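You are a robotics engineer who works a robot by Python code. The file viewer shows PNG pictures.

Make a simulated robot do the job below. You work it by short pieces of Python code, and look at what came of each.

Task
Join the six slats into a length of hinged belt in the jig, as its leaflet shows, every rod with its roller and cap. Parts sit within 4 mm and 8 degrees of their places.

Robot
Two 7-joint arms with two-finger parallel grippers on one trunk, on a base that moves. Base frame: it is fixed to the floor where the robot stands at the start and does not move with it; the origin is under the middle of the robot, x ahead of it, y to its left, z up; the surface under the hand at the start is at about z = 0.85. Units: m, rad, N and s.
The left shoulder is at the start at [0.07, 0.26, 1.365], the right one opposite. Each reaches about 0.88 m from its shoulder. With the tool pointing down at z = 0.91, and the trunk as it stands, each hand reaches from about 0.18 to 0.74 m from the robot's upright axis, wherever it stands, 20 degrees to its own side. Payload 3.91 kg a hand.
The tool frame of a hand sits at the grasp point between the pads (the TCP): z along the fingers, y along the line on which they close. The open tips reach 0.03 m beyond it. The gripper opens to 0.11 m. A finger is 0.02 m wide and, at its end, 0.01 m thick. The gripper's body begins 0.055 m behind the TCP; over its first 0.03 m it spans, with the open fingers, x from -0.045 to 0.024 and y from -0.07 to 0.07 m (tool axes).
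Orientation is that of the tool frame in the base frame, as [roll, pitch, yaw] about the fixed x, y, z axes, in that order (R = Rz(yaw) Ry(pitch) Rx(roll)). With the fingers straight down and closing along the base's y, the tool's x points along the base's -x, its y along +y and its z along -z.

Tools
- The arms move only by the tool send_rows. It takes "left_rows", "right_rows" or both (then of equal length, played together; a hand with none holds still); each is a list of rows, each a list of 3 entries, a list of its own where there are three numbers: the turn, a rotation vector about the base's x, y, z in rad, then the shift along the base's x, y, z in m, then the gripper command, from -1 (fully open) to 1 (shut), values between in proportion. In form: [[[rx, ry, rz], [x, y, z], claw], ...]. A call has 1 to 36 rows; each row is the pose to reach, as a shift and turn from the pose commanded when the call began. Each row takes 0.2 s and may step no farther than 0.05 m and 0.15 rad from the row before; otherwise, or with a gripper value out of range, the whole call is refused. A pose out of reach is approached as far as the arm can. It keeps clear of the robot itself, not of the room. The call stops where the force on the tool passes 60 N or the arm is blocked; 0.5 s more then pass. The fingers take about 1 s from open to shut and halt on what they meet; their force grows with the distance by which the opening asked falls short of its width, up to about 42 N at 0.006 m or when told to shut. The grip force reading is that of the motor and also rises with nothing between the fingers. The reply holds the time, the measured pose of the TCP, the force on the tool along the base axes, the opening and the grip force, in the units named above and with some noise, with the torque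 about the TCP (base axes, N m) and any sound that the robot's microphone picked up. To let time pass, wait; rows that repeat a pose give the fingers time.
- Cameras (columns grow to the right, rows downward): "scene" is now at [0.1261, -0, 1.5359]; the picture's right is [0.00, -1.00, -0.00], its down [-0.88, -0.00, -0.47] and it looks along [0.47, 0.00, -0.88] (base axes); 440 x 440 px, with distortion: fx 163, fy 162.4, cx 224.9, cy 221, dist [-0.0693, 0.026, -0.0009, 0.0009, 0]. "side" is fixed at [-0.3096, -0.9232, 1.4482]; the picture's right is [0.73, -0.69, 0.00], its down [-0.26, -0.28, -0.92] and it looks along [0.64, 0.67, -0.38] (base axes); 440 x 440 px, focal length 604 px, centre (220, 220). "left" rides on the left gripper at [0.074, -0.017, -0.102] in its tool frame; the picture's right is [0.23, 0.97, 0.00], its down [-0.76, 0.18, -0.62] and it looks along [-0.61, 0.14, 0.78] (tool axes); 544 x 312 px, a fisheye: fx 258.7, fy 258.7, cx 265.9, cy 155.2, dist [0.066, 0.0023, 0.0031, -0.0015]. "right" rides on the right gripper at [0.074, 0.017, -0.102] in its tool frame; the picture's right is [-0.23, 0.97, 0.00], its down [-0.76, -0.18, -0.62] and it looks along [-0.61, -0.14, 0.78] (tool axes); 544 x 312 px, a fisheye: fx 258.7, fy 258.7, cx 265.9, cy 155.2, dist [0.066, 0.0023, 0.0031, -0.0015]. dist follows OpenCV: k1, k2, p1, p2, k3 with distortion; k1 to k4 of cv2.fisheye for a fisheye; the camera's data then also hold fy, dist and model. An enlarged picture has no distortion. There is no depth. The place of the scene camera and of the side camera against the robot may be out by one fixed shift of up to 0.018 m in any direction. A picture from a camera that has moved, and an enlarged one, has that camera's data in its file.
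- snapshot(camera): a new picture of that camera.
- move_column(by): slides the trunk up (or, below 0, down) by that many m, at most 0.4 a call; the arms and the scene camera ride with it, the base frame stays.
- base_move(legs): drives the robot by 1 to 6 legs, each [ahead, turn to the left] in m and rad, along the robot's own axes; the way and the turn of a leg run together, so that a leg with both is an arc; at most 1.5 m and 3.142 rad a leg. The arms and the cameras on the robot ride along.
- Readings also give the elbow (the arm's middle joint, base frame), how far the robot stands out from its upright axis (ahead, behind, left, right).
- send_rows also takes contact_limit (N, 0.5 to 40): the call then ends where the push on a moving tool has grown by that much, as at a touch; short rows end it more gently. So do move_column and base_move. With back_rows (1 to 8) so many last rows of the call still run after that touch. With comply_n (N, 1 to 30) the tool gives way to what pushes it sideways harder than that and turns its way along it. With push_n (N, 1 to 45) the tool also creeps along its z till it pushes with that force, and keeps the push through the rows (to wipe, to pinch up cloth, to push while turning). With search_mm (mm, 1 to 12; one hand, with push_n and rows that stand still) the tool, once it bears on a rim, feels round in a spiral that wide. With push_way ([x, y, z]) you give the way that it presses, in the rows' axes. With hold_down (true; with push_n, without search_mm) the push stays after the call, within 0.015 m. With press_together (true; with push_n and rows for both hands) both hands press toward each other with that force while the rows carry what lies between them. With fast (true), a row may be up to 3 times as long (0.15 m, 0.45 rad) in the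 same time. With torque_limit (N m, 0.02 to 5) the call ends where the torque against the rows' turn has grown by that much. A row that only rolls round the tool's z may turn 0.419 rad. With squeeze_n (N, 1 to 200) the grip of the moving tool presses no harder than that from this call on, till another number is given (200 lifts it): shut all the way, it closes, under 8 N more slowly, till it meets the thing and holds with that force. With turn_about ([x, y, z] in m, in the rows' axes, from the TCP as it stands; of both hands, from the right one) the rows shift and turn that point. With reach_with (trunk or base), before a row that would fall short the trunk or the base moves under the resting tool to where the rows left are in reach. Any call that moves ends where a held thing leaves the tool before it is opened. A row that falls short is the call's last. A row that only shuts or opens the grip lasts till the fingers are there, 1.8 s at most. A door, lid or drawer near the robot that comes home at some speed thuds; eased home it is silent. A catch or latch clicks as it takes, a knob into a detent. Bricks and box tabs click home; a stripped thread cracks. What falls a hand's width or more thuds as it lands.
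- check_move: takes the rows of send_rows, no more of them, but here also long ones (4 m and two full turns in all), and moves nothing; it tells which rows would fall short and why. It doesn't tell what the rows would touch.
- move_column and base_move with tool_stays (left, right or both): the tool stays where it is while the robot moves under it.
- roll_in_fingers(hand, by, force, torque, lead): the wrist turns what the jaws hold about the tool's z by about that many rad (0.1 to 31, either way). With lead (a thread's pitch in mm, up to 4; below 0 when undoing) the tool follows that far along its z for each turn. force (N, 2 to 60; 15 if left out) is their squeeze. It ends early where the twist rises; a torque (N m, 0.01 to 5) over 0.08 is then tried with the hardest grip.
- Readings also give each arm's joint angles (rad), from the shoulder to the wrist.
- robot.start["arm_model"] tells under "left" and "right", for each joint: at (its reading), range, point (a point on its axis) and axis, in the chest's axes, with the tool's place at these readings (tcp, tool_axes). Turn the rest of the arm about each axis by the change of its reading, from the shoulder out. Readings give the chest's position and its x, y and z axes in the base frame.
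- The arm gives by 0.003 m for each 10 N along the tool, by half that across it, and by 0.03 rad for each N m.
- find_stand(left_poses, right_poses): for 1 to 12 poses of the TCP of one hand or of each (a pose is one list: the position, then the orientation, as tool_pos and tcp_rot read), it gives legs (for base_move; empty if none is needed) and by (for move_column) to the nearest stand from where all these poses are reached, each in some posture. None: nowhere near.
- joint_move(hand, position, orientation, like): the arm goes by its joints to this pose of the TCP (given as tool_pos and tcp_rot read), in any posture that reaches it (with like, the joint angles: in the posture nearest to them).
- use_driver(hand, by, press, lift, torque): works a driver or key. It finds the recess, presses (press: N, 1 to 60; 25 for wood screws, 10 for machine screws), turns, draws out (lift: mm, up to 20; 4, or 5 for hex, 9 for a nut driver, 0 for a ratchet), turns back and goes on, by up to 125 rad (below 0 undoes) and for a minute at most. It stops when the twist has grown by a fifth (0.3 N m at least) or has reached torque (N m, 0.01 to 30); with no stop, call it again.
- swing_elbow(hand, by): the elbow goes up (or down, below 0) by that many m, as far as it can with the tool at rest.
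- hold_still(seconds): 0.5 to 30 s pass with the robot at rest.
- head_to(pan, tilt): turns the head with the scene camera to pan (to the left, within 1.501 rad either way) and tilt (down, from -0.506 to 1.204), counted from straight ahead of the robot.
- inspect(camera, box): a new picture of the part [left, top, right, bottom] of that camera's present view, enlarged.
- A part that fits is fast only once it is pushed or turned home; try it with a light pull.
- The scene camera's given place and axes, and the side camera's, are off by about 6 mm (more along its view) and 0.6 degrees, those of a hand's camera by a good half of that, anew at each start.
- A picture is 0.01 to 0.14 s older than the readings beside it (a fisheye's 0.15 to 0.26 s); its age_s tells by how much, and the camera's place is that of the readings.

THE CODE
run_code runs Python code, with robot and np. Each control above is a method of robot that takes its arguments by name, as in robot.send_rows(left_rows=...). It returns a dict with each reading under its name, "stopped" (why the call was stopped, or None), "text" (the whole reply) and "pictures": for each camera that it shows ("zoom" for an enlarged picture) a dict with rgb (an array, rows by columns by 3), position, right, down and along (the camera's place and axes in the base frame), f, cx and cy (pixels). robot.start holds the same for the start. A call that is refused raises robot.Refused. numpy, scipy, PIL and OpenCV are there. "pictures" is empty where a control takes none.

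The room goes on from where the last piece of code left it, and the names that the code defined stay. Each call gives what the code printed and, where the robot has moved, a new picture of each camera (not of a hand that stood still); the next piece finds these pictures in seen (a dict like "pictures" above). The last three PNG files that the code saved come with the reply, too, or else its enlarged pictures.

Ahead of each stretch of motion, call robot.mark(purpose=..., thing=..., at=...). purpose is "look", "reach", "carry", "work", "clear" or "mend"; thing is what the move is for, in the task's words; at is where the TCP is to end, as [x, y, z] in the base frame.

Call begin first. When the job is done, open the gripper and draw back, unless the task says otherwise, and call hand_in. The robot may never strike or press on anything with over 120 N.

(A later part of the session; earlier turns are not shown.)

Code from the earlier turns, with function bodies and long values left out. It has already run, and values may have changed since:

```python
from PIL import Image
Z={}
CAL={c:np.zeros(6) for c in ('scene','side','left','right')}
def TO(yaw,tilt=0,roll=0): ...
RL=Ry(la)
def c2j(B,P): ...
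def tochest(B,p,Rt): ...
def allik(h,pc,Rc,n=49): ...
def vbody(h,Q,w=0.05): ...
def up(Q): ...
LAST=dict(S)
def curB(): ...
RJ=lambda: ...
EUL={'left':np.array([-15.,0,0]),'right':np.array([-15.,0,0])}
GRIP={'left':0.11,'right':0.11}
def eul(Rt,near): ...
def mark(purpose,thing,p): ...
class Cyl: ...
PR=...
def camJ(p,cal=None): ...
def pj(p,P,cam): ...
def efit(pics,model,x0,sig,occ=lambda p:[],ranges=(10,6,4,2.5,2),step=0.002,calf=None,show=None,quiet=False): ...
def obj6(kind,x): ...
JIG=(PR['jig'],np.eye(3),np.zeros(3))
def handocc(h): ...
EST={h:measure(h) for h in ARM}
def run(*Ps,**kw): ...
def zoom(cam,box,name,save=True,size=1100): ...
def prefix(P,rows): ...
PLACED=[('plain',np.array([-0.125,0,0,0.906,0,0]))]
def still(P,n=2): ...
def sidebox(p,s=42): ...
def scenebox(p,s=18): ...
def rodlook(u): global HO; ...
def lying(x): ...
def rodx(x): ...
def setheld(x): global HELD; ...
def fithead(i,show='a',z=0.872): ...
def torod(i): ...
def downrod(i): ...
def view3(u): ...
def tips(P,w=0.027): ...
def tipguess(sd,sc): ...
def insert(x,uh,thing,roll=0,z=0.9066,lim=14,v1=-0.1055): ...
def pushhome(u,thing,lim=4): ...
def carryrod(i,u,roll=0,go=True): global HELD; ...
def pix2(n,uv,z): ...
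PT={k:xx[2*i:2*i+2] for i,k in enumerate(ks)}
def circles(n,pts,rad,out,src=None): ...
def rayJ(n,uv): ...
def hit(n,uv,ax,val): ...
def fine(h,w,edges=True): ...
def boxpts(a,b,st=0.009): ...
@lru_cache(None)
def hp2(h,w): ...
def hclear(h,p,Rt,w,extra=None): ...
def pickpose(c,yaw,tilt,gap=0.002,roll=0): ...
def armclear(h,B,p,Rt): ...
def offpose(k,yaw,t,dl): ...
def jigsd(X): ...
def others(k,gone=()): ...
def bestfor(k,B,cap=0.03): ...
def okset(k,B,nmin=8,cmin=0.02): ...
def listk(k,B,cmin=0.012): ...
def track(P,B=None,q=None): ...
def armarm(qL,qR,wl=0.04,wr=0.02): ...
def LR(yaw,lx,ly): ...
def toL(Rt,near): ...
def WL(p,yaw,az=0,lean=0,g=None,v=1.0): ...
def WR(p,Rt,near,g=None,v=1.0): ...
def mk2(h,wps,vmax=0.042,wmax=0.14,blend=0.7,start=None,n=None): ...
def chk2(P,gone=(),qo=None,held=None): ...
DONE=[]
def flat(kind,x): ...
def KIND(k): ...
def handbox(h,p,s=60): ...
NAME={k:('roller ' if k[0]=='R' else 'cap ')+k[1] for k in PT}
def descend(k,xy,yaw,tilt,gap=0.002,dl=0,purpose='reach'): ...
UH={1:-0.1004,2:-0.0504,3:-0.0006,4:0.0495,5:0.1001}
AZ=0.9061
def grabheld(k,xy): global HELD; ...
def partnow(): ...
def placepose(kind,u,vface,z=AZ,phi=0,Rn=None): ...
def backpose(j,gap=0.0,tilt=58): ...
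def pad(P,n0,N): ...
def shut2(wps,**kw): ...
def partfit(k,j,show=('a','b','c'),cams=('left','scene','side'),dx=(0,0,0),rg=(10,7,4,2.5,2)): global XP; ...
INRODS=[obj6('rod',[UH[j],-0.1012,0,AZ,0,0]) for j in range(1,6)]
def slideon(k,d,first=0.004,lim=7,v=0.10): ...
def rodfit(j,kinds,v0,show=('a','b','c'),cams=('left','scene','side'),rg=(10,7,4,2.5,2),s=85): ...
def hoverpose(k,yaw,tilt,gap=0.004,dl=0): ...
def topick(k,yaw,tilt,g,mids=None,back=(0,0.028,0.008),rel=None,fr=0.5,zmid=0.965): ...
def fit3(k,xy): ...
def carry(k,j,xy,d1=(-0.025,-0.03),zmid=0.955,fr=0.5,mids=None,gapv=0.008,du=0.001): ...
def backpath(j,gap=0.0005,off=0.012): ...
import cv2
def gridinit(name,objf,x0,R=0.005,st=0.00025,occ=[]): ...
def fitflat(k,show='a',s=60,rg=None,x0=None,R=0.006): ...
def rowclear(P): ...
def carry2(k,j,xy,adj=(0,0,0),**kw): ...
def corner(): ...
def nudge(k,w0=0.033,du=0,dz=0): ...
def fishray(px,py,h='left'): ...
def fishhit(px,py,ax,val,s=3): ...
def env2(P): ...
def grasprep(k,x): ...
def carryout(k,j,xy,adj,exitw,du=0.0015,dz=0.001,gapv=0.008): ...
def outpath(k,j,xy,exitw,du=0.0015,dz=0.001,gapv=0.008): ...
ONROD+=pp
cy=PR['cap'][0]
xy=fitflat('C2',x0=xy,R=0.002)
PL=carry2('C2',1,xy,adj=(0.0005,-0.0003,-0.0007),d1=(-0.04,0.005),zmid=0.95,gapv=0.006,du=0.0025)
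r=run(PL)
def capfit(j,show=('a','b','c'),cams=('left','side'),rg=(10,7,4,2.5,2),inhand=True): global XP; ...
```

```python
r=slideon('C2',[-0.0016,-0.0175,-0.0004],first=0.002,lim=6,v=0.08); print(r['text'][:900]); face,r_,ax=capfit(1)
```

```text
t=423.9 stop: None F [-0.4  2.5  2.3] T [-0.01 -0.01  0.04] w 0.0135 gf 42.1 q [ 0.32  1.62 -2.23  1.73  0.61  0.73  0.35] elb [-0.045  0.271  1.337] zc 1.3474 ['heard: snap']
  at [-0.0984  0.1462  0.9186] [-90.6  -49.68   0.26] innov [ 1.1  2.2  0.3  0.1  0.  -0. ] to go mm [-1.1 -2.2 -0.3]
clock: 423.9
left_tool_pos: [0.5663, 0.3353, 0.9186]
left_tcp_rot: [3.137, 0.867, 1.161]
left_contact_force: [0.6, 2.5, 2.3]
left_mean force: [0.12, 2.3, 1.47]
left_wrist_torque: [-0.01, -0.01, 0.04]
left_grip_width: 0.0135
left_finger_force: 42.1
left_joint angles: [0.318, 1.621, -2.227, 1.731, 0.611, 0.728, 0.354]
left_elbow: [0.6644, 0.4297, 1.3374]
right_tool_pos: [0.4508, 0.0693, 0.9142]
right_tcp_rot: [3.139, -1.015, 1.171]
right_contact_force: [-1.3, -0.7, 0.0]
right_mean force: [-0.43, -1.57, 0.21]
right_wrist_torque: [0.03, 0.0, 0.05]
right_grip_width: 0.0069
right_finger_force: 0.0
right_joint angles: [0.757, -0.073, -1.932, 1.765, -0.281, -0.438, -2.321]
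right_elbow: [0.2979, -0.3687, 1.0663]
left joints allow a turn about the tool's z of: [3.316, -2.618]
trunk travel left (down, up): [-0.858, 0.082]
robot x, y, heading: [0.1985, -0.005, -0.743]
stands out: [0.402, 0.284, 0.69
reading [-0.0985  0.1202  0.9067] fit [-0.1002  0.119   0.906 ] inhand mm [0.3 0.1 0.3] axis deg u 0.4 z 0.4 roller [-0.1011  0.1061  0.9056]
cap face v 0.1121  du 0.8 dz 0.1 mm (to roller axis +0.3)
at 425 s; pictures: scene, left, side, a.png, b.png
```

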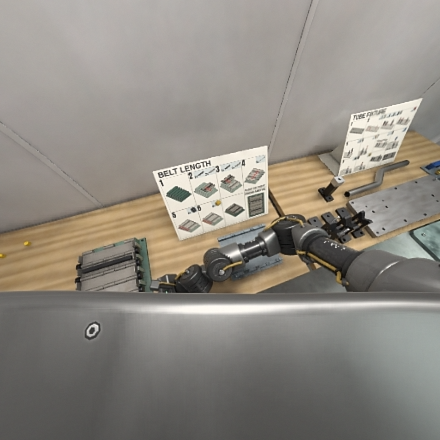

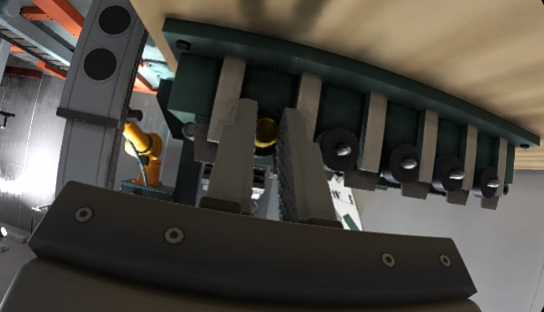

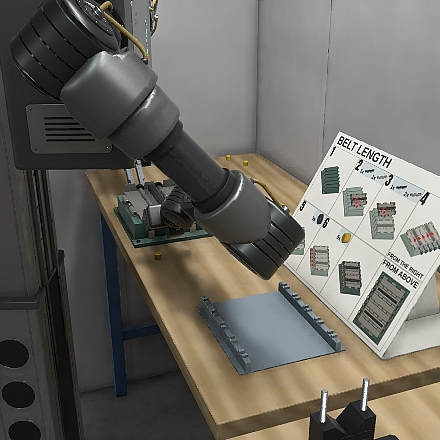

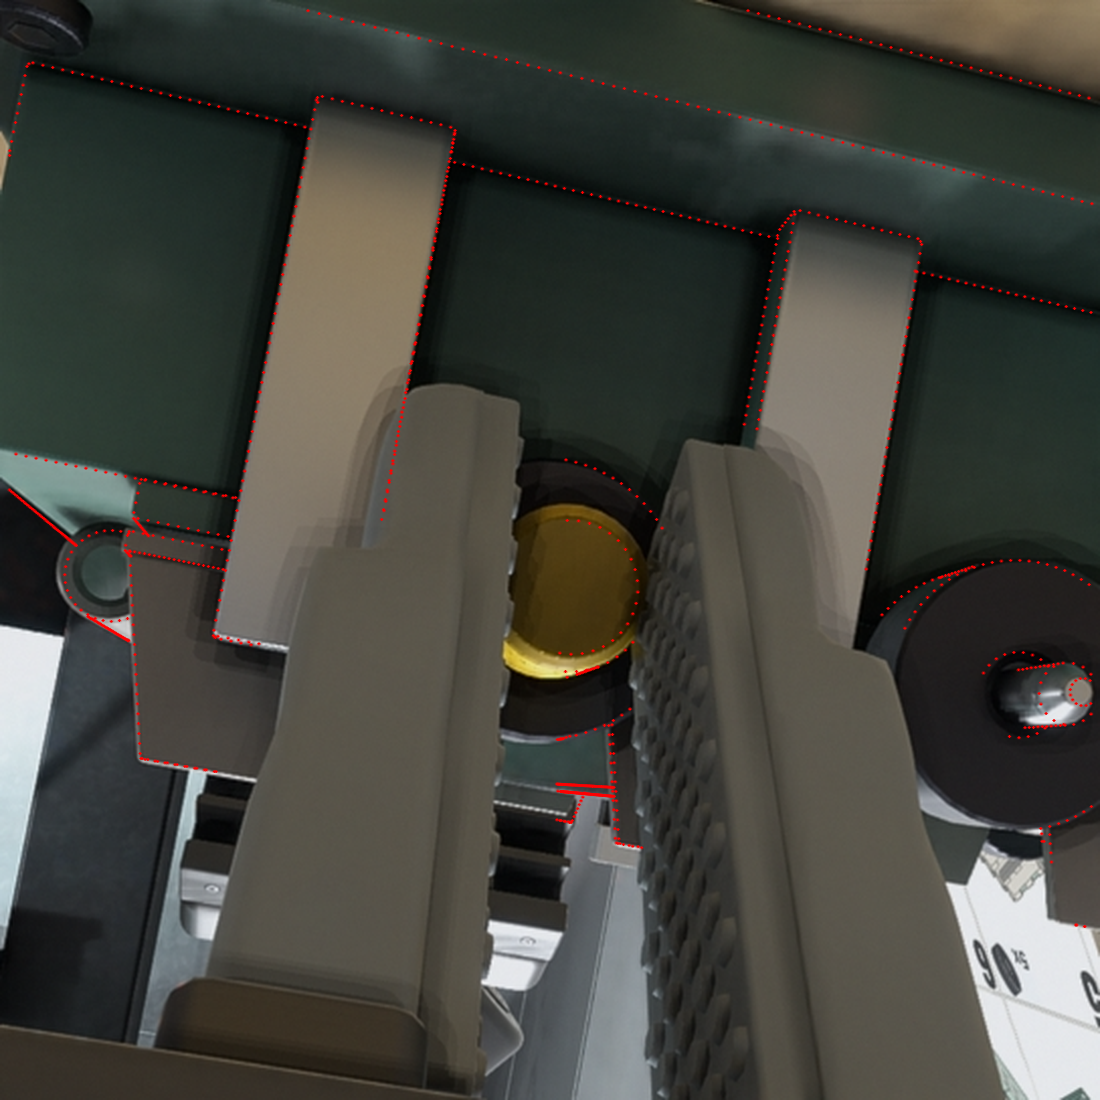

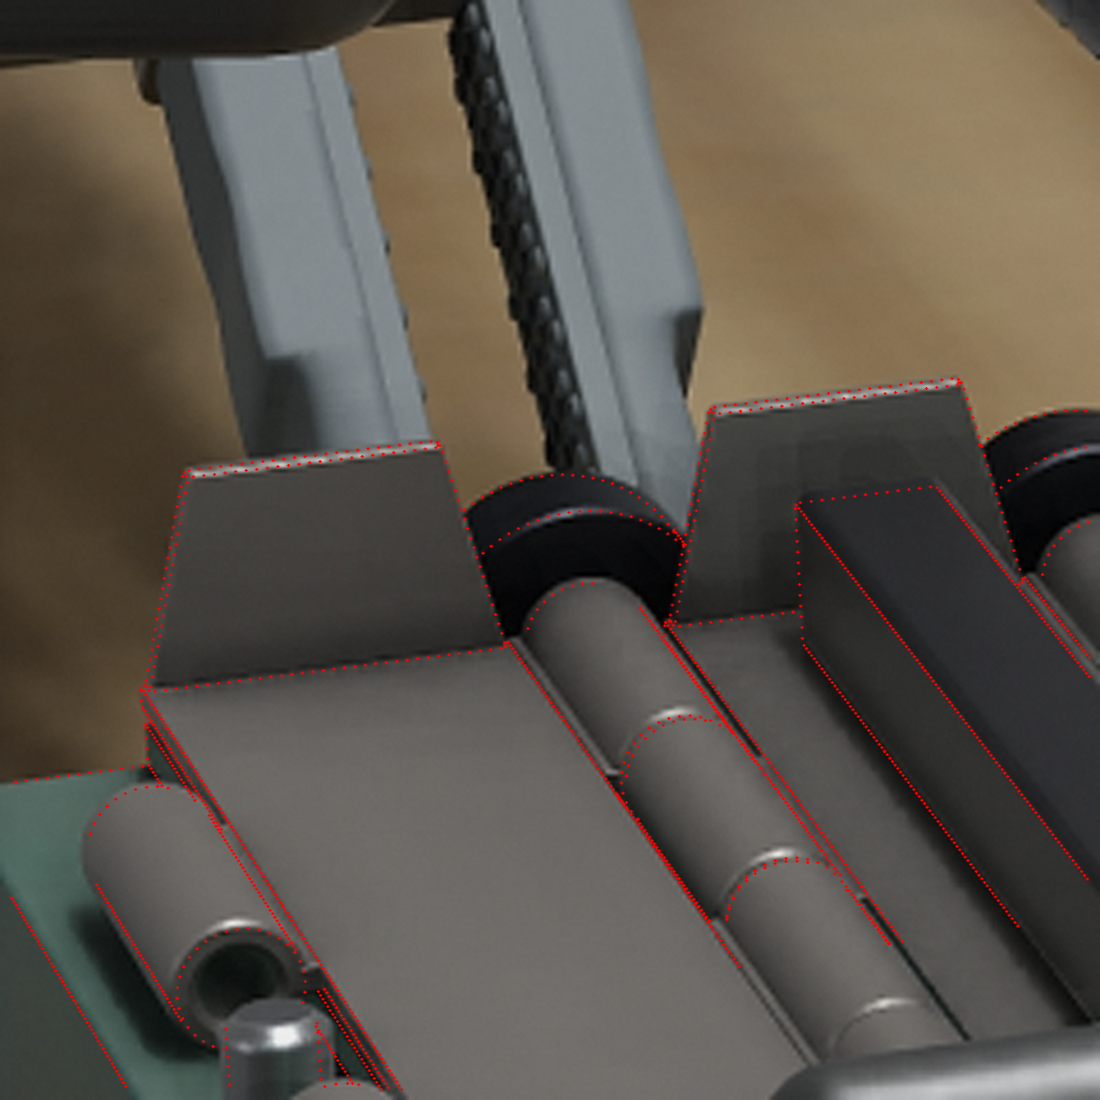

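```python
def tug(k,d=0.0045,lim=7):
    p0,R0=EST['left']; e=EUL['left'].copy(); Y=[np.r_[p0+[0,dv,0],e,0.0] for dv in(d*0.35,d*0.7,d,d,d)]
    P=dict(h='left',p0=p0,R0=R0,Y=np.array(Y)); mark('work',NAME[k],P['Y'][-1,:3]); r=run(P,contact_limit=lim); print('F left',RJ().T@np.array(r['left_mean force']) if 'left_mean force' in r else r['left_contact_force'],'F right',RJ().T@np.array(r['right_contact_force'])); return r
r=tug('C2'); print(r['text'][:200]); face,r_,ax=capfit(1)
```

```text
t=426.7 stop: None F [-0.3 -1.6  0.9] T [-0.03  0.03  0.05] w 0.0135 gf 41.9 q [ 0.31  1.62 -2.23  1.72  0.63  0.74  0.36] elb [-0.044  0.274  1.337] zc 1.3472 []
  at [-0.1001  0.1487  0.9177] [-90.71 -49.68   0.26] innov [-1.7 -2.1 -0.9 -0.  -0.  -0.1] to go mm [1.7 2.1 0.9]
F left [ 0.3246 -1.8493  0.67  ] F right [0.4649 0.956  0.2   ]
clock: 426.7
left_tool_pos: [0.5657, 0.3382, 0.9177]
left_tcp_rot: [3.137, 0.867, 1.159]
left_contact_force: [-0.9, -1.4, 0.9]
left_mean force: [-0.42, -1.83, 0.67]
left_wrist_torque: [-0.02, 0.04, 0.
reading [-0.1003  0.1227  0.9058] fit [-0.1002  0.1214  0.906 ] inhand mm [0.3 0.1 0.2] axis deg u 0.5 z 0.5 roller [-0.1009  0.1073  0.9054]
cap face v 0.1145  du 0.7 dz 0.2 mm (to roller axis +0.3)
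at 428 s; pictures: scene, side, a.png, b.png
```

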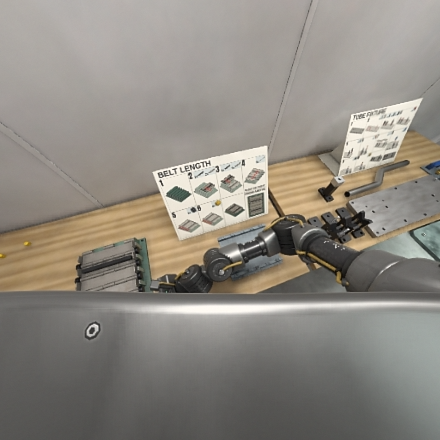

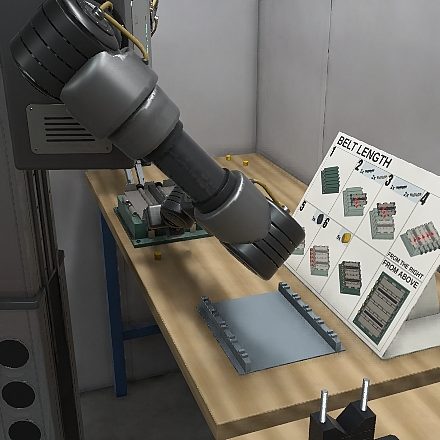

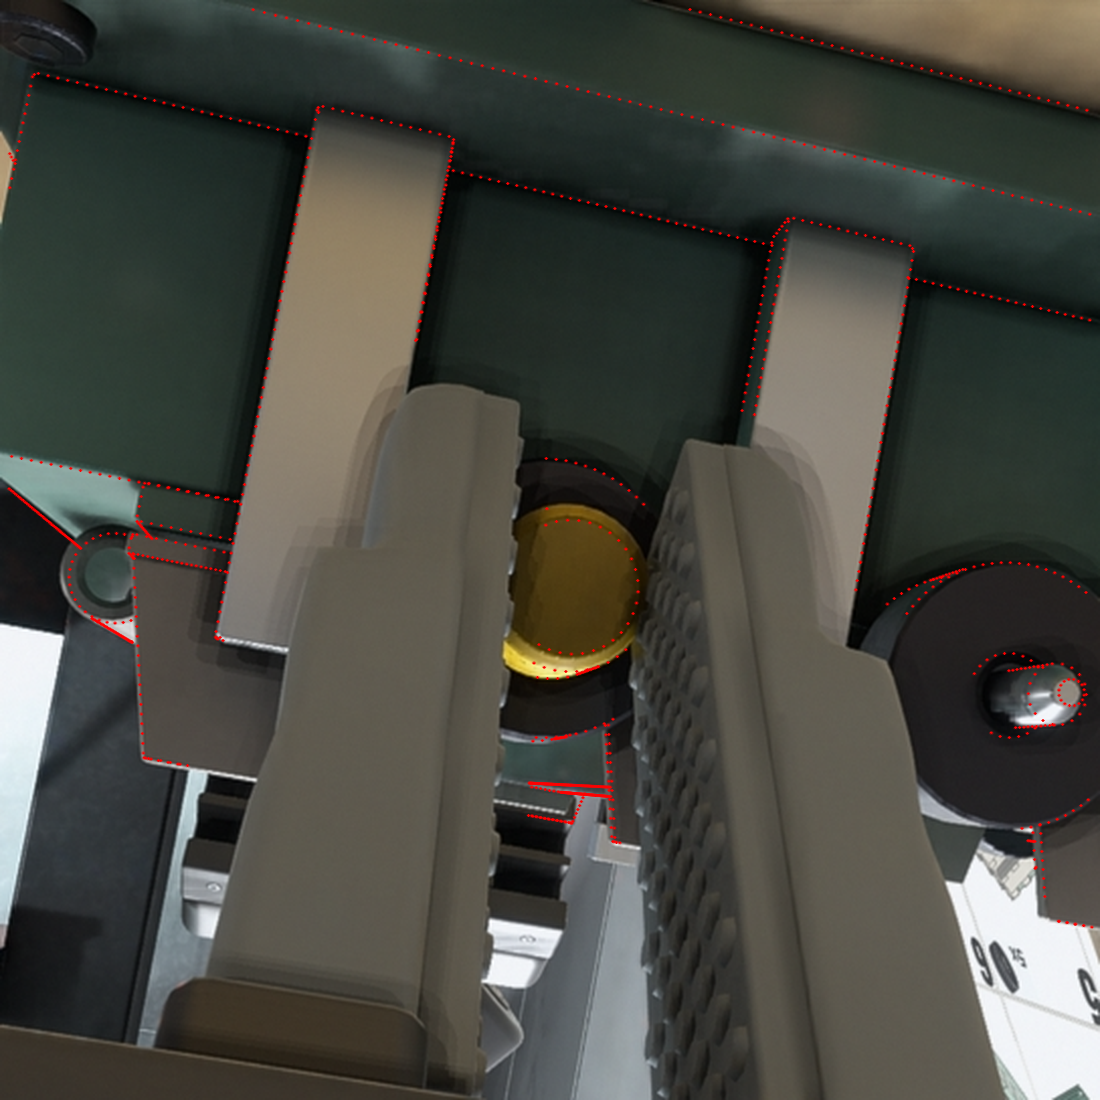

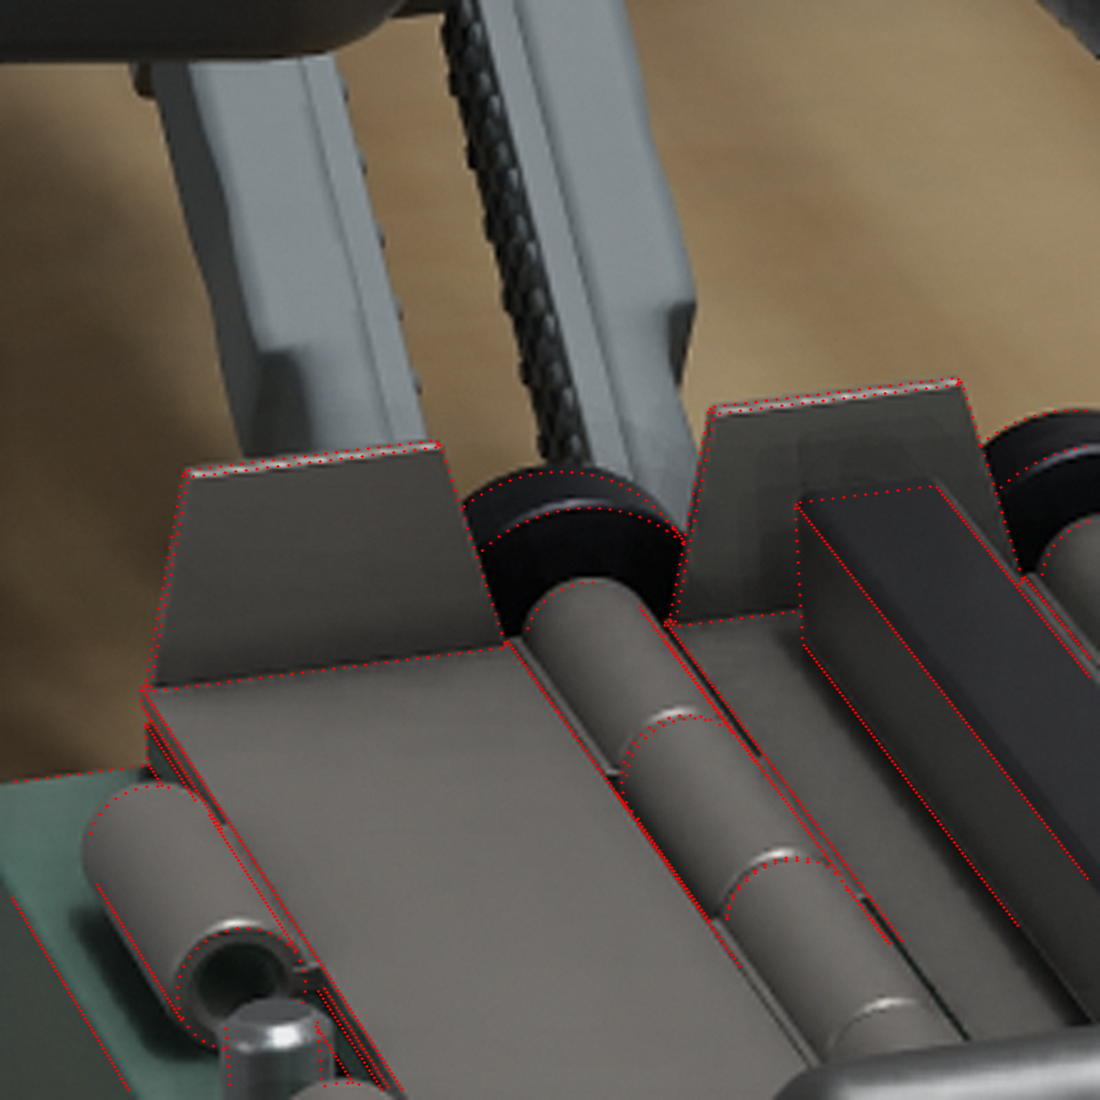

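```python
DONE.append('C2'); Ra=np.array([[1,0,0],[0,0,1.],[0,-1,0]])
def capdone(k,j,vface=0.1143):
    global ONROD
    ro=[o for o in ONROD if abs(o[2][0]-UH[j])<0.01 and o[0] is PR['roller']][0]; ro[2][1]=vface-0.0003-0.0057
    ONROD.append((PR['cap'],Ra,np.array([ro[2][0]+0.0003,vface+0.0069,AZ])))
capdone('C2',1)
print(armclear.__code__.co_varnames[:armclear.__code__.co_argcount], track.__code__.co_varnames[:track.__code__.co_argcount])
res=[]
for yaw in(-268,-266,-264,-262):
  for t in(48,52,56,60):
    for dl in(0.016,0.019,0.022):
        p,Rt=offpose('C5',yaw,t,dl); c=[hclear('left',p+d,Rt,0.023+2*dl) for d in([0,0,0],[0,0,0.03])]
        res.append((min(c)[0],yaw,t,dl,c))
for r_ in sorted(res,key=lambda a:-a[0])[:16]: print(r_[1:4],['%.0f %s'%(a*1e3,b) for a,b in r_[4]])
print([ (r_[1:4],['%.0f %s'%(a*1e3,b) for a,b in r_[4]]) for r_ in res if r_[1]==-264 and r_[3]==0.019])
```

```text
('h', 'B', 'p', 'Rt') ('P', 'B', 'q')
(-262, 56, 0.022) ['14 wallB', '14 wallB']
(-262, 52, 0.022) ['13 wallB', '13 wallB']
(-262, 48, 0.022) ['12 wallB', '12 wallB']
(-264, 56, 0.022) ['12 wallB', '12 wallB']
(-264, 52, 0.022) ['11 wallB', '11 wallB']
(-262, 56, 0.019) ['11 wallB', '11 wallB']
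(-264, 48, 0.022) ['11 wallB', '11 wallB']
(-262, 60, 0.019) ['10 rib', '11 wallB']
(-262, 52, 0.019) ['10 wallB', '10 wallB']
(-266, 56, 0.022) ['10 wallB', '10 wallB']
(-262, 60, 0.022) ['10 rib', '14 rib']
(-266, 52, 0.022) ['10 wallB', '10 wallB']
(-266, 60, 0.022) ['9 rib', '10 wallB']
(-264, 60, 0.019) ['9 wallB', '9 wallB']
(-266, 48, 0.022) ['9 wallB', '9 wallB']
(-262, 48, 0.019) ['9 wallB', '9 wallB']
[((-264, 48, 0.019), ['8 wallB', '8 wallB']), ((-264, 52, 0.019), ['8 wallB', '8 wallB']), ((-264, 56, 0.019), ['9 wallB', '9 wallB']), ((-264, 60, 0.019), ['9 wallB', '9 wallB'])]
at 428 s; pictures: none, as the robot has not moved
```

```python
def allclear(p,Rt,w):
    H=hp2('left',w); X=p+H[:,:3]@Rt.T; e=env2(X); return {k:int(round((v-H[:,3]).min()*1e3)) for k,v in e.items() if k!='wallL'}
for yaw,t,dl in[(-262,50,0.022),(-260,48,0.020),(-258,48,0.018),(-258,45,0.020),(-256,45,0.016),(-254,45,0.016),(-252,45,0.014),(-256,42,0.018),(-250,42,0.012)]:
    p,Rt=offpose('C5',yaw,t,dl); print(yaw,t,dl,np.round(p,3),[allclear(p+d,Rt,0.023+2*dl) for d in([0,0,0],[0,0,0.03],[0,0.04,0.035],[0,0.08,0.04])])
```

```text
-262 50 0.022 [ 0.345 -0.456  0.879] [{'wallB': 13, 'leaf': 63, 'rib': 22}, {'wallB': 13, 'leaf': 48, 'rib': 27}, {'wallB': 13, 'leaf': 46, 'rib': 16}, {'wallB': 13, 'leaf': 48, 'rib': 22}]
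-260 48 0.02 [ 0.346 -0.458  0.88 ] [{'wallB': 12, 'leaf': 58, 'rib': 28}, {'wallB': 12, 'leaf': 43, 'rib': 31}, {'wallB': 12, 'leaf': 41, 'rib': 17}, {'wallB': 12, 'leaf': 42, 'rib': 21}]
-258 48 0.018 [ 0.348 -0.458  0.88 ] [{'wallB': 11, 'leaf': 55, 'rib': 28}, {'wallB': 11, 'leaf': 40, 'rib': 33}, {'wallB': 11, 'leaf': 38, 'rib': 17}, {'wallB': 11, 'leaf': 39, 'rib': 19}]
-258 45 0.02 [ 0.346 -0.46   0.88 ] [{'wallB': 12, 'leaf': 51, 'rib': 28}, {'wallB': 12, 'leaf': 36, 'rib': 36}, {'wallB': 12, 'leaf': 34, 'rib': 17}, {'wallB': 12, 'leaf': 33, 'rib': 18}]
-256 45 0.016 [ 0.35 -0.46  0.88] [{'wallB': 10, 'leaf': 50, 'rib': 27}, {'wallB': 10, 'leaf': 36, 'rib': 35}, {'wallB': 10, 'leaf': 33, 'rib': 18}, {'wallB': 10, 'leaf': 32, 'rib': 19}]
-254 45 0.016 [ 0.349 -0.46   0.88 ] [{'wallB': 11, 'leaf': 46, 'rib': 22}, {'wallB': 11, 'leaf': 31, 'rib': 30}, {'wallB': 11, 'leaf': 29, 'rib': 16}, {'wallB': 11, 'leaf': 27, 'rib': 17}]
-252 45 0.014 [ 0.351 -0.46   0.88 ] [{'wallB': 11, 'leaf': 43, 'rib': 19}, {'wallB': 11, 'leaf': 29, 'rib': 27}, {'wallB': 11, 'leaf': 26, 'rib': 15}, {'wallB': 11, 'leaf': 25, 'rib': 17}]
-256 42 0.018 [ 0.348 -0.461  0.881] [{'wallB': 11, 'leaf': 47, 'rib': 28}, {'wallB': 11, 'leaf': 32, 'rib': 36}, {'wallB': 11, 'leaf': 29, 'rib': 19}, {'wallB': 11, 'leaf': 27, 'rib': 18}]
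-250 42 0.012 [ 0.353 -0.461  0.881] [{'wallB': 10, 'leaf': 40, 'rib': 20}, {'wallB': 10, 'leaf': 25, 'rib': 29}, {'wallB': 10, 'leaf': 23, 'rib': 19}, {'wallB': 10, 'leaf': 20, 'rib': 19}]
at 428 s; pictures: none, as the robot has not moved
```

```python
def toC5(yaw,t,dl,g,gap=0.003):
    p0,R0=EST['left']; p,Rt=pickpose(PT['C5'],yaw,t,gap); p=p+dl*Rt[:,1]*np.sign(-Rt[0,1])
    a=WR(p0+[0,0.028,0.008],R0,-90,v=0.4); m=WR([0.333,-0.30,0.925],TO(-265,55),-265,g=g,v=0.75)
    g0=GRIP['left']; GRIP['left']=0.022
    P1=mk2('left',[a,WL([0.03,0.18,0.99],-128,80,45,g=0.03),WL([0.215,0.045,1.0],-198,95,50,g=g),WL([0.305,-0.15,0.96],-248,100,55),m]); GRIP['left']=g0
    P1=prefix(P1,[np.r_[p0,eul(R0,EUL['left']),0.022]]); y=P1['Y'][-1]; e0=EUL['left'].copy(); EUL['left']=y[3:6].copy(); GRIP['left']=g
    P2=mk2('left',[WR(p+[-0.005,0.075,0.036],Rt,yaw,v=0.3),WR(p+[-0.001,0.010,0.018],Rt,yaw,v=0.3),WR(p,Rt,yaw,v=0.12)],start=(y[:3],TO(*y[3:6])),blend=0.5); EUL['left']=e0; GRIP['left']=g0
    return P1,P2
for yaw,t,dl in[(-262,55,0.021),(-260,52,0.020),(-263,52,0.021),(-258,50,0.018)]:
    P1,P2=toC5(yaw,t,dl,0.023+2*dl); Pa=dict(P1); Pa['Y']=np.vstack([P1['Y'][-8:],P2['Y']]); print(yaw,t,dl,len(P1['Y']),len(P2['Y']))
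    qq=track(dict(P1,Y=np.vstack([P1['Y'],P2['Y']])),curB(),np.array(LAST['left_joint angles'])) if False else None
    q=chk2(dict(P1,Y=np.vstack([P1['Y'][::1],P2['Y']])),gone=DONE+['C5']); rowclear(P2)
```

```text
-262 55 0.021 30 18
left rows 48 nmin 11 0 hand 5.9 jig 0 arm -4 leaf 42 arms 140 j7 -2.51..-0.23 | every row is in reach
['21 rib', '17 rib', '17 rib', '16 rib', '16 rib', '18 rib', '17 rib', '11 rib', '8 rib', '8 rib', '9 rib', '9 rib', '10 rib', '11 rib', '12 rib', '12 wallB', '12 wallB', '12 wallB']
-260 52 0.02 30 18
left rows 48 nmin 11 0 hand 5.9 jig 0 arm -12 leaf 42 arms 142 j7 -2.45..-0.23 | every row is in reach
['22 wallB', '18 rib', '19 rib', '17 rib', '18 rib', '18 wallB', '15 rib', '9 rib', '8 rib', '9 rib', '9 rib', '10 rib', '13 rib', '13 wallB', '13 wallB', '12 wallB', '12 wallB', '12 wallB']
-263 52 0.021 30 18
left rows 48 nmin 11 0 hand 5.9 jig 0 arm -7 leaf 42 arms 147 j7 -2.45..-0.23 | every row is in reach
['21 rib', '17 rib', '17 rib', '16 rib', '17 rib', '17 wallB', '16 wallB', '13 rib', '11 rib', '11 rib', '12 rib', '12 wallB', '12 wallB', '11 wallB', '11 wallB', '11 wallB', '11 wallB', '11 wallB']
-258 50 0.018 30 18
left rows 48 nmin 11 0 hand 5.9 jig 0 arm -18 leaf 42 arms 143 j7 -2.41..-0.23 | every row is in reach
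['22 wallB', '21 rib', '20 wallB', '19 wallB', '18 wallB', '18 wallB', '14 rib', '9 rib', '9 rib', '10 rib', '10 rib', '11 rib', '13 wallB', '12 wallB', '12 wallB', '12 wallB', '12 wallB', '11 wallB']
at 434 s; pictures: scene, side
```

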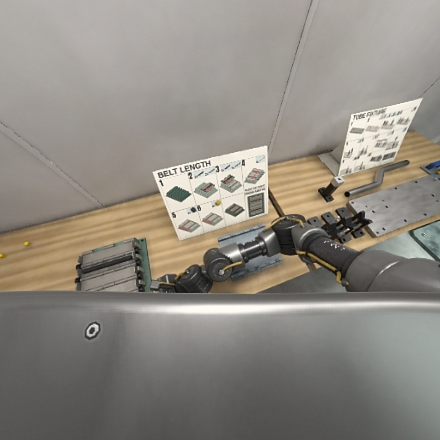

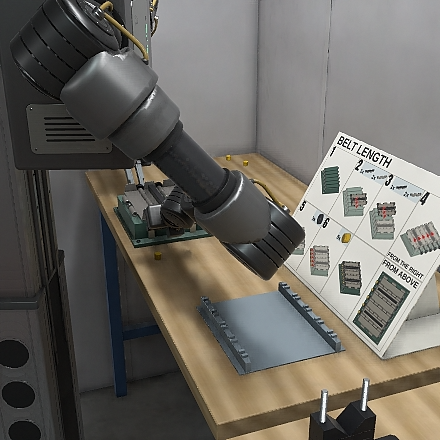

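```python
B=curB(); qref=np.array([0.96,0.42,-1.38,0.95,-0.55,0.22,-2.35])
def armdetail(p,Rt,qref=qref,B=B):
    Q=up(allik('left',*tochest(B,p,Rt)))
    if not len(Q): return None
    P_,r_=vbody('left',Q,0.03); P_,r_=P_[:,-17:],r_[-17:]; X=c2j(B,P_.reshape(-1,3)); e=env2(X); i=np.argmin(((Q-qref)**2).sum(1)); out={}
    for k in('leaf','wallB','rib'):
        d=e[k].reshape(len(Q),-1)-r_; out[k]=(int(d[i].min()*1e3),int(d[i].argmin()),int(d.min(1).min()*1e3))
    return out,Q[i],X.reshape(len(Q),-1,3)[i]
for yaw in(-269,-267,-265,-263):
  for t in(54,57,60,63):
    best=[]
    for dl in(0.019,0.022,0.025,0.028):
        p,Rt=pickpose(PT['C5'],yaw,t,0.003); p=p+dl*Rt[:,1]*np.sign(-Rt[0,1]); h=hclear('left',p,Rt,0.023+2*dl); a=armdetail(p,Rt)[0]; a2=armdetail(p+[0,0.01,0.015],Rt)[0]
        best.append((min(h[0]*1e3,a['leaf'][0],a2['leaf'][0],a['wallB'][0]),dl,'%.0f %s'%(h[0]*1e3,h[1]),a['leaf'],a2['leaf'],a['wallB']))
    print(yaw,t,max(best))
```

```text
-269 54 (11, 0.028, '13 wallB', (17, 11, 9), (11, 14, 4), (15, 16, 12))
-269 57 (np.float64(11.172629639937824), 0.028, '11 rib', (20, 14, 13), (14, 14, 9), (15, 16, 12))
-269 60 (np.float64(10.307552035821733), 0.025, '10 wallB', (27, 14, 20), (22, 14, 17), (12, 16, 9))
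-269 63 (np.float64(7.2342500640762974), 0.028, '7 table', (28, 14, 22), (25, 14, 20), (15, 16, 12))
-267 54 (9, 0.025, '12 wallB', (14, 14, 7), (9, 14, 2), (18, 16, 15))
-267 57 (np.float64(11.23198129818499), 0.025, '11 rib', (18, 14, 11), (13, 14, 7), (18, 16, 15))
-267 60 (np.float64(9.29286428849302), 0.022, '9 wallB', (23, 14, 17), (20, 14, 14), (15, 16, 13))
-267 63 (np.float64(7.2342500640762974), 0.022, '7 table', (28, 14, 22), (24, 14, 20), (15, 16, 13))
-265 54 (np.float64(7.630712860133782), 0.019, '8 wallB', (14, 14, 7), (9, 14, 2), (18, 16, 15))
-265 57 (np.float64(10.973601462895555), 0.022, '11 wallB', (16, 14, 9), (11, 14, 5), (21, 16, 18))
-265 60 (np.float64(8.734304520454257), 0.022, '9 rib', (19, 14, 13), (15, 14, 11), (22, 16, 19))
-265 63 (np.float64(7.2342500640762974), 0.019, '7 table', (26, 14, 19), (23, 14, 18), (19, 16, 17))
-263 54 (4, 0.019, '9 wallB', (10, 14, 3), (4, 14, -1), (24, 16, 21))
-263 57 (9, 0.019, '10 wallB', (12, 14, 6), (9, 14, 3), (25, 16, 22))
-263 60 (np.float64(10.015061596959233), 0.019, '10 rib', (17, 14, 11), (13, 14, 8), (25, 16, 22))
-263 63 (np.float64(6.681354048136203), 0.019, '7 rib', (20, 14, 15), (17, 14, 14), (26, 16, 23))
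at 434 s; pictures: none, as the robot has not moved
```

```python
yaw,t,dl,g=-266.5,58,0.023,0.068
p,Rt=pickpose(PT['C5'],yaw,t,0.0045); p=p+dl*Rt[:,1]*np.sign(-Rt[0,1]); print(p)
for dv in(0.14,0.11,0.085,0.06,0.04,0.025,0.012,0):
    best=[]
    for du in(-0.012,-0.009,-0.006,-0.003,0):
        for dz in(0,0.01,0.02,0.03,0.04):
            q=p+[du,dv,dz]; h=hclear('left',q,Rt,g)
            best.append((h[0]*1e3,du,dz,h[1]))
    best.sort(reverse=True); o=[]
    for dz in(0,0.01,0.02,0.03,0.04):
        b=[x_ for x_ in best if x_[2]==dz][0]; a=armdetail(p+[b[1],dv,dz],Rt)[0]; o.append('dz%.2f du%.3f %.0f %s lf%d'%(dz,b[1],b[0],b[3],a['leaf'][0]))
    print(dv,o)
```

```text
[ 0.3445 -0.4508  0.8791]
0.14 ['dz0.00 du-0.003 13 rib lf103', 'dz0.01 du-0.003 14 wallB lf103', 'dz0.02 du-0.006 15 rib lf103', 'dz0.03 du-0.006 17 wallB lf102', 'dz0.04 du-0.009 18 rib lf102']
0.11 ['dz0.00 du0.000 11 wallB lf80', 'dz0.01 du-0.003 11 rib lf78', 'dz0.02 du-0.003 14 wallB lf78', 'dz0.03 du-0.006 14 rib lf77', 'dz0.04 du-0.006 17 wallB lf77']
0.085 ['dz0.00 du0.000 11 wallB lf61', 'dz0.01 du-0.003 12 rib lf59', 'dz0.02 du-0.003 14 wallB lf57', 'dz0.03 du-0.006 15 rib lf56', 'dz0.04 du-0.006 17 wallB lf55']
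0.06 ['dz0.00 du0.000 9 rib lf43', 'dz0.01 du0.000 11 wallB lf41', 'dz0.02 du-0.003 12 rib lf38', 'dz0.03 du-0.003 14 wallB lf37', 'dz0.04 du-0.006 14 rib lf35']
0.04 ['dz0.00 du0.000 7 rib lf31', 'dz0.01 du0.000 10 rib lf29', 'dz0.02 du0.000 11 wallB lf26', 'dz0.03 du-0.003 12 rib lf23', 'dz0.04 du-0.003 14 wallB lf20']
0.025 ['dz0.00 du0.000 8 rib lf25', 'dz0.01 du0.000 11 wallB lf21', 'dz0.02 du-0.003 11 rib lf17', 'dz0.03 du-0.003 14 wallB lf13', 'dz0.04 du-0.006 14 rib lf9']
0.012 ['dz0.00 du0.000 10 rib lf21', 'dz0.01 du0.000 11 wallB lf17', 'dz0.02 du-0.003 13 rib lf11', 'dz0.03 du-0.003 14 wallB lf8', 'dz0.04 du-0.006 15 rib lf2']
0 ['dz0.00 du0.000 11 wallB lf19', 'dz0.01 du-0.003 12 rib lf13', 'dz0.02 du-0.003 14 wallB lf8', 'dz0.03 du-0.006 14 rib lf2', 'dz0.04 du-0.006 17 wallB lf-1']
at 434 s; pictures: none, as the robot has not moved
```

```python
p5,R5t=p.copy(),Rt.copy(); p0,R0=EST['left']
a=WR(p0+[0,0.028,0.008],R0,-90,v=0.4); m=WR(p5+[-0.011,0.15,0.04],R5t,yaw,g=g,v=0.75)
GRIP['left']=0.022; P1=mk2('left',[a,WL([0.03,0.18,0.99],-128,80,45,g=0.03),WL([0.215,0.045,1.0],-198,95,50,g=g),WL([0.305,-0.15,0.96],-248,100,56),m]); GRIP['left']=0.0
P1=still(prefix(P1,[np.r_[p0,eul(R0,EUL['left']),0.022]]),2); q=chk2(P1,gone=DONE); rowclear(P1)
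mark('reach','cap 5',P1['Y'][-1,:3]); r=run(P1)
def armoverlay(name,out,h='left'):
    p=Z[name]; q=np.array(LAST[h+'_joint angles']); P_,r_=vbody(h,q[None],LAST[h+'_grip_width']); X=c2j(curB(),P_[0]); uv,z=pj(p,X,camJ(p)); s=1100/p['rgb'].shape[1]
    im=cv2.resize(p['rgb'],(1100,1100),interpolation=cv2.INTER_CUBIC)
    for (a_,b_),zz,rr in list(zip(uv,z,r_))[-10:]: cv2.circle(im,(int(a_*s),int(b_*s)),int(rr*p['f']/zz*s),(255,0,0),1)
    C=np.array([[0.1085,-0.262,0.853],[0.1085,-0.262,0.853]+RL@np.array([0,0,0.303])]); uv,_=pj(p,C,camJ(p)); cv2.line(im,tuple((uv[0]*s).astype(int).tolist()),tuple((uv[1]*s).astype(int).tolist()),(0,255,0),1)
    Image.fromarray(im).save(out+'.png')
zoom('side',[230,60,370,200],'d1',False); armoverlay('d1','a'); zoom('scene',[70,130,190,250],'s1',False); armoverlay('s1','b')
xc=fitflat('C5',show='c',s=40)
```

```text
left rows 33 nmin 11 0 hand 5.9 jig 0 arm 26 wallB 30 arms 217 j7 -2.03..-0.23 | every row is in reach
['53 table', '54 table', '58 table', '67 table', '81 table', '97 table', '114 table', '129 table', '138 table', '136 table', '134 table', '134 table', '134 table', '135 table', '137 table', '131 wallB', '113 wallB', '98 wallB', '87 wallB', '78 wallB', '71 wallB', '66 wallB', '61 wallB', '58 wallB', '51 wallB', '44 wallB', '38 wallB', '32 wallB', '27 wallB', '23 wallB', '20 rib', '20 rib', '20 rib']
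 t=445.3 stop: None F [ 0.6  0.1 -0.7] T [-0.02 -0.02 -0.02] w 0.0678 gf 0.1 q [ 0.78  0.71 -1.08  1.25 -0.67  0.31 -2.49] elb [0.131 0.051 1.145] zc 1.3508 []
  at [ 0.3327 -0.3012  0.9197] [-265.98   57.81    0.49] innov [-0.8 -0.4  0.6  0.2  0.3  0.1] to go mm [ 0.8  0.4 -0.6]
fit [ 0.3681 -0.4749] sd [0.     0.0001] n 147 rms 0.41
C5 hand cam [ 0.3681 -0.4749] before [ 0.3687 -0.4693]
at 445 s; pictures: scene, left, side, a.png, b.png, c.png
```

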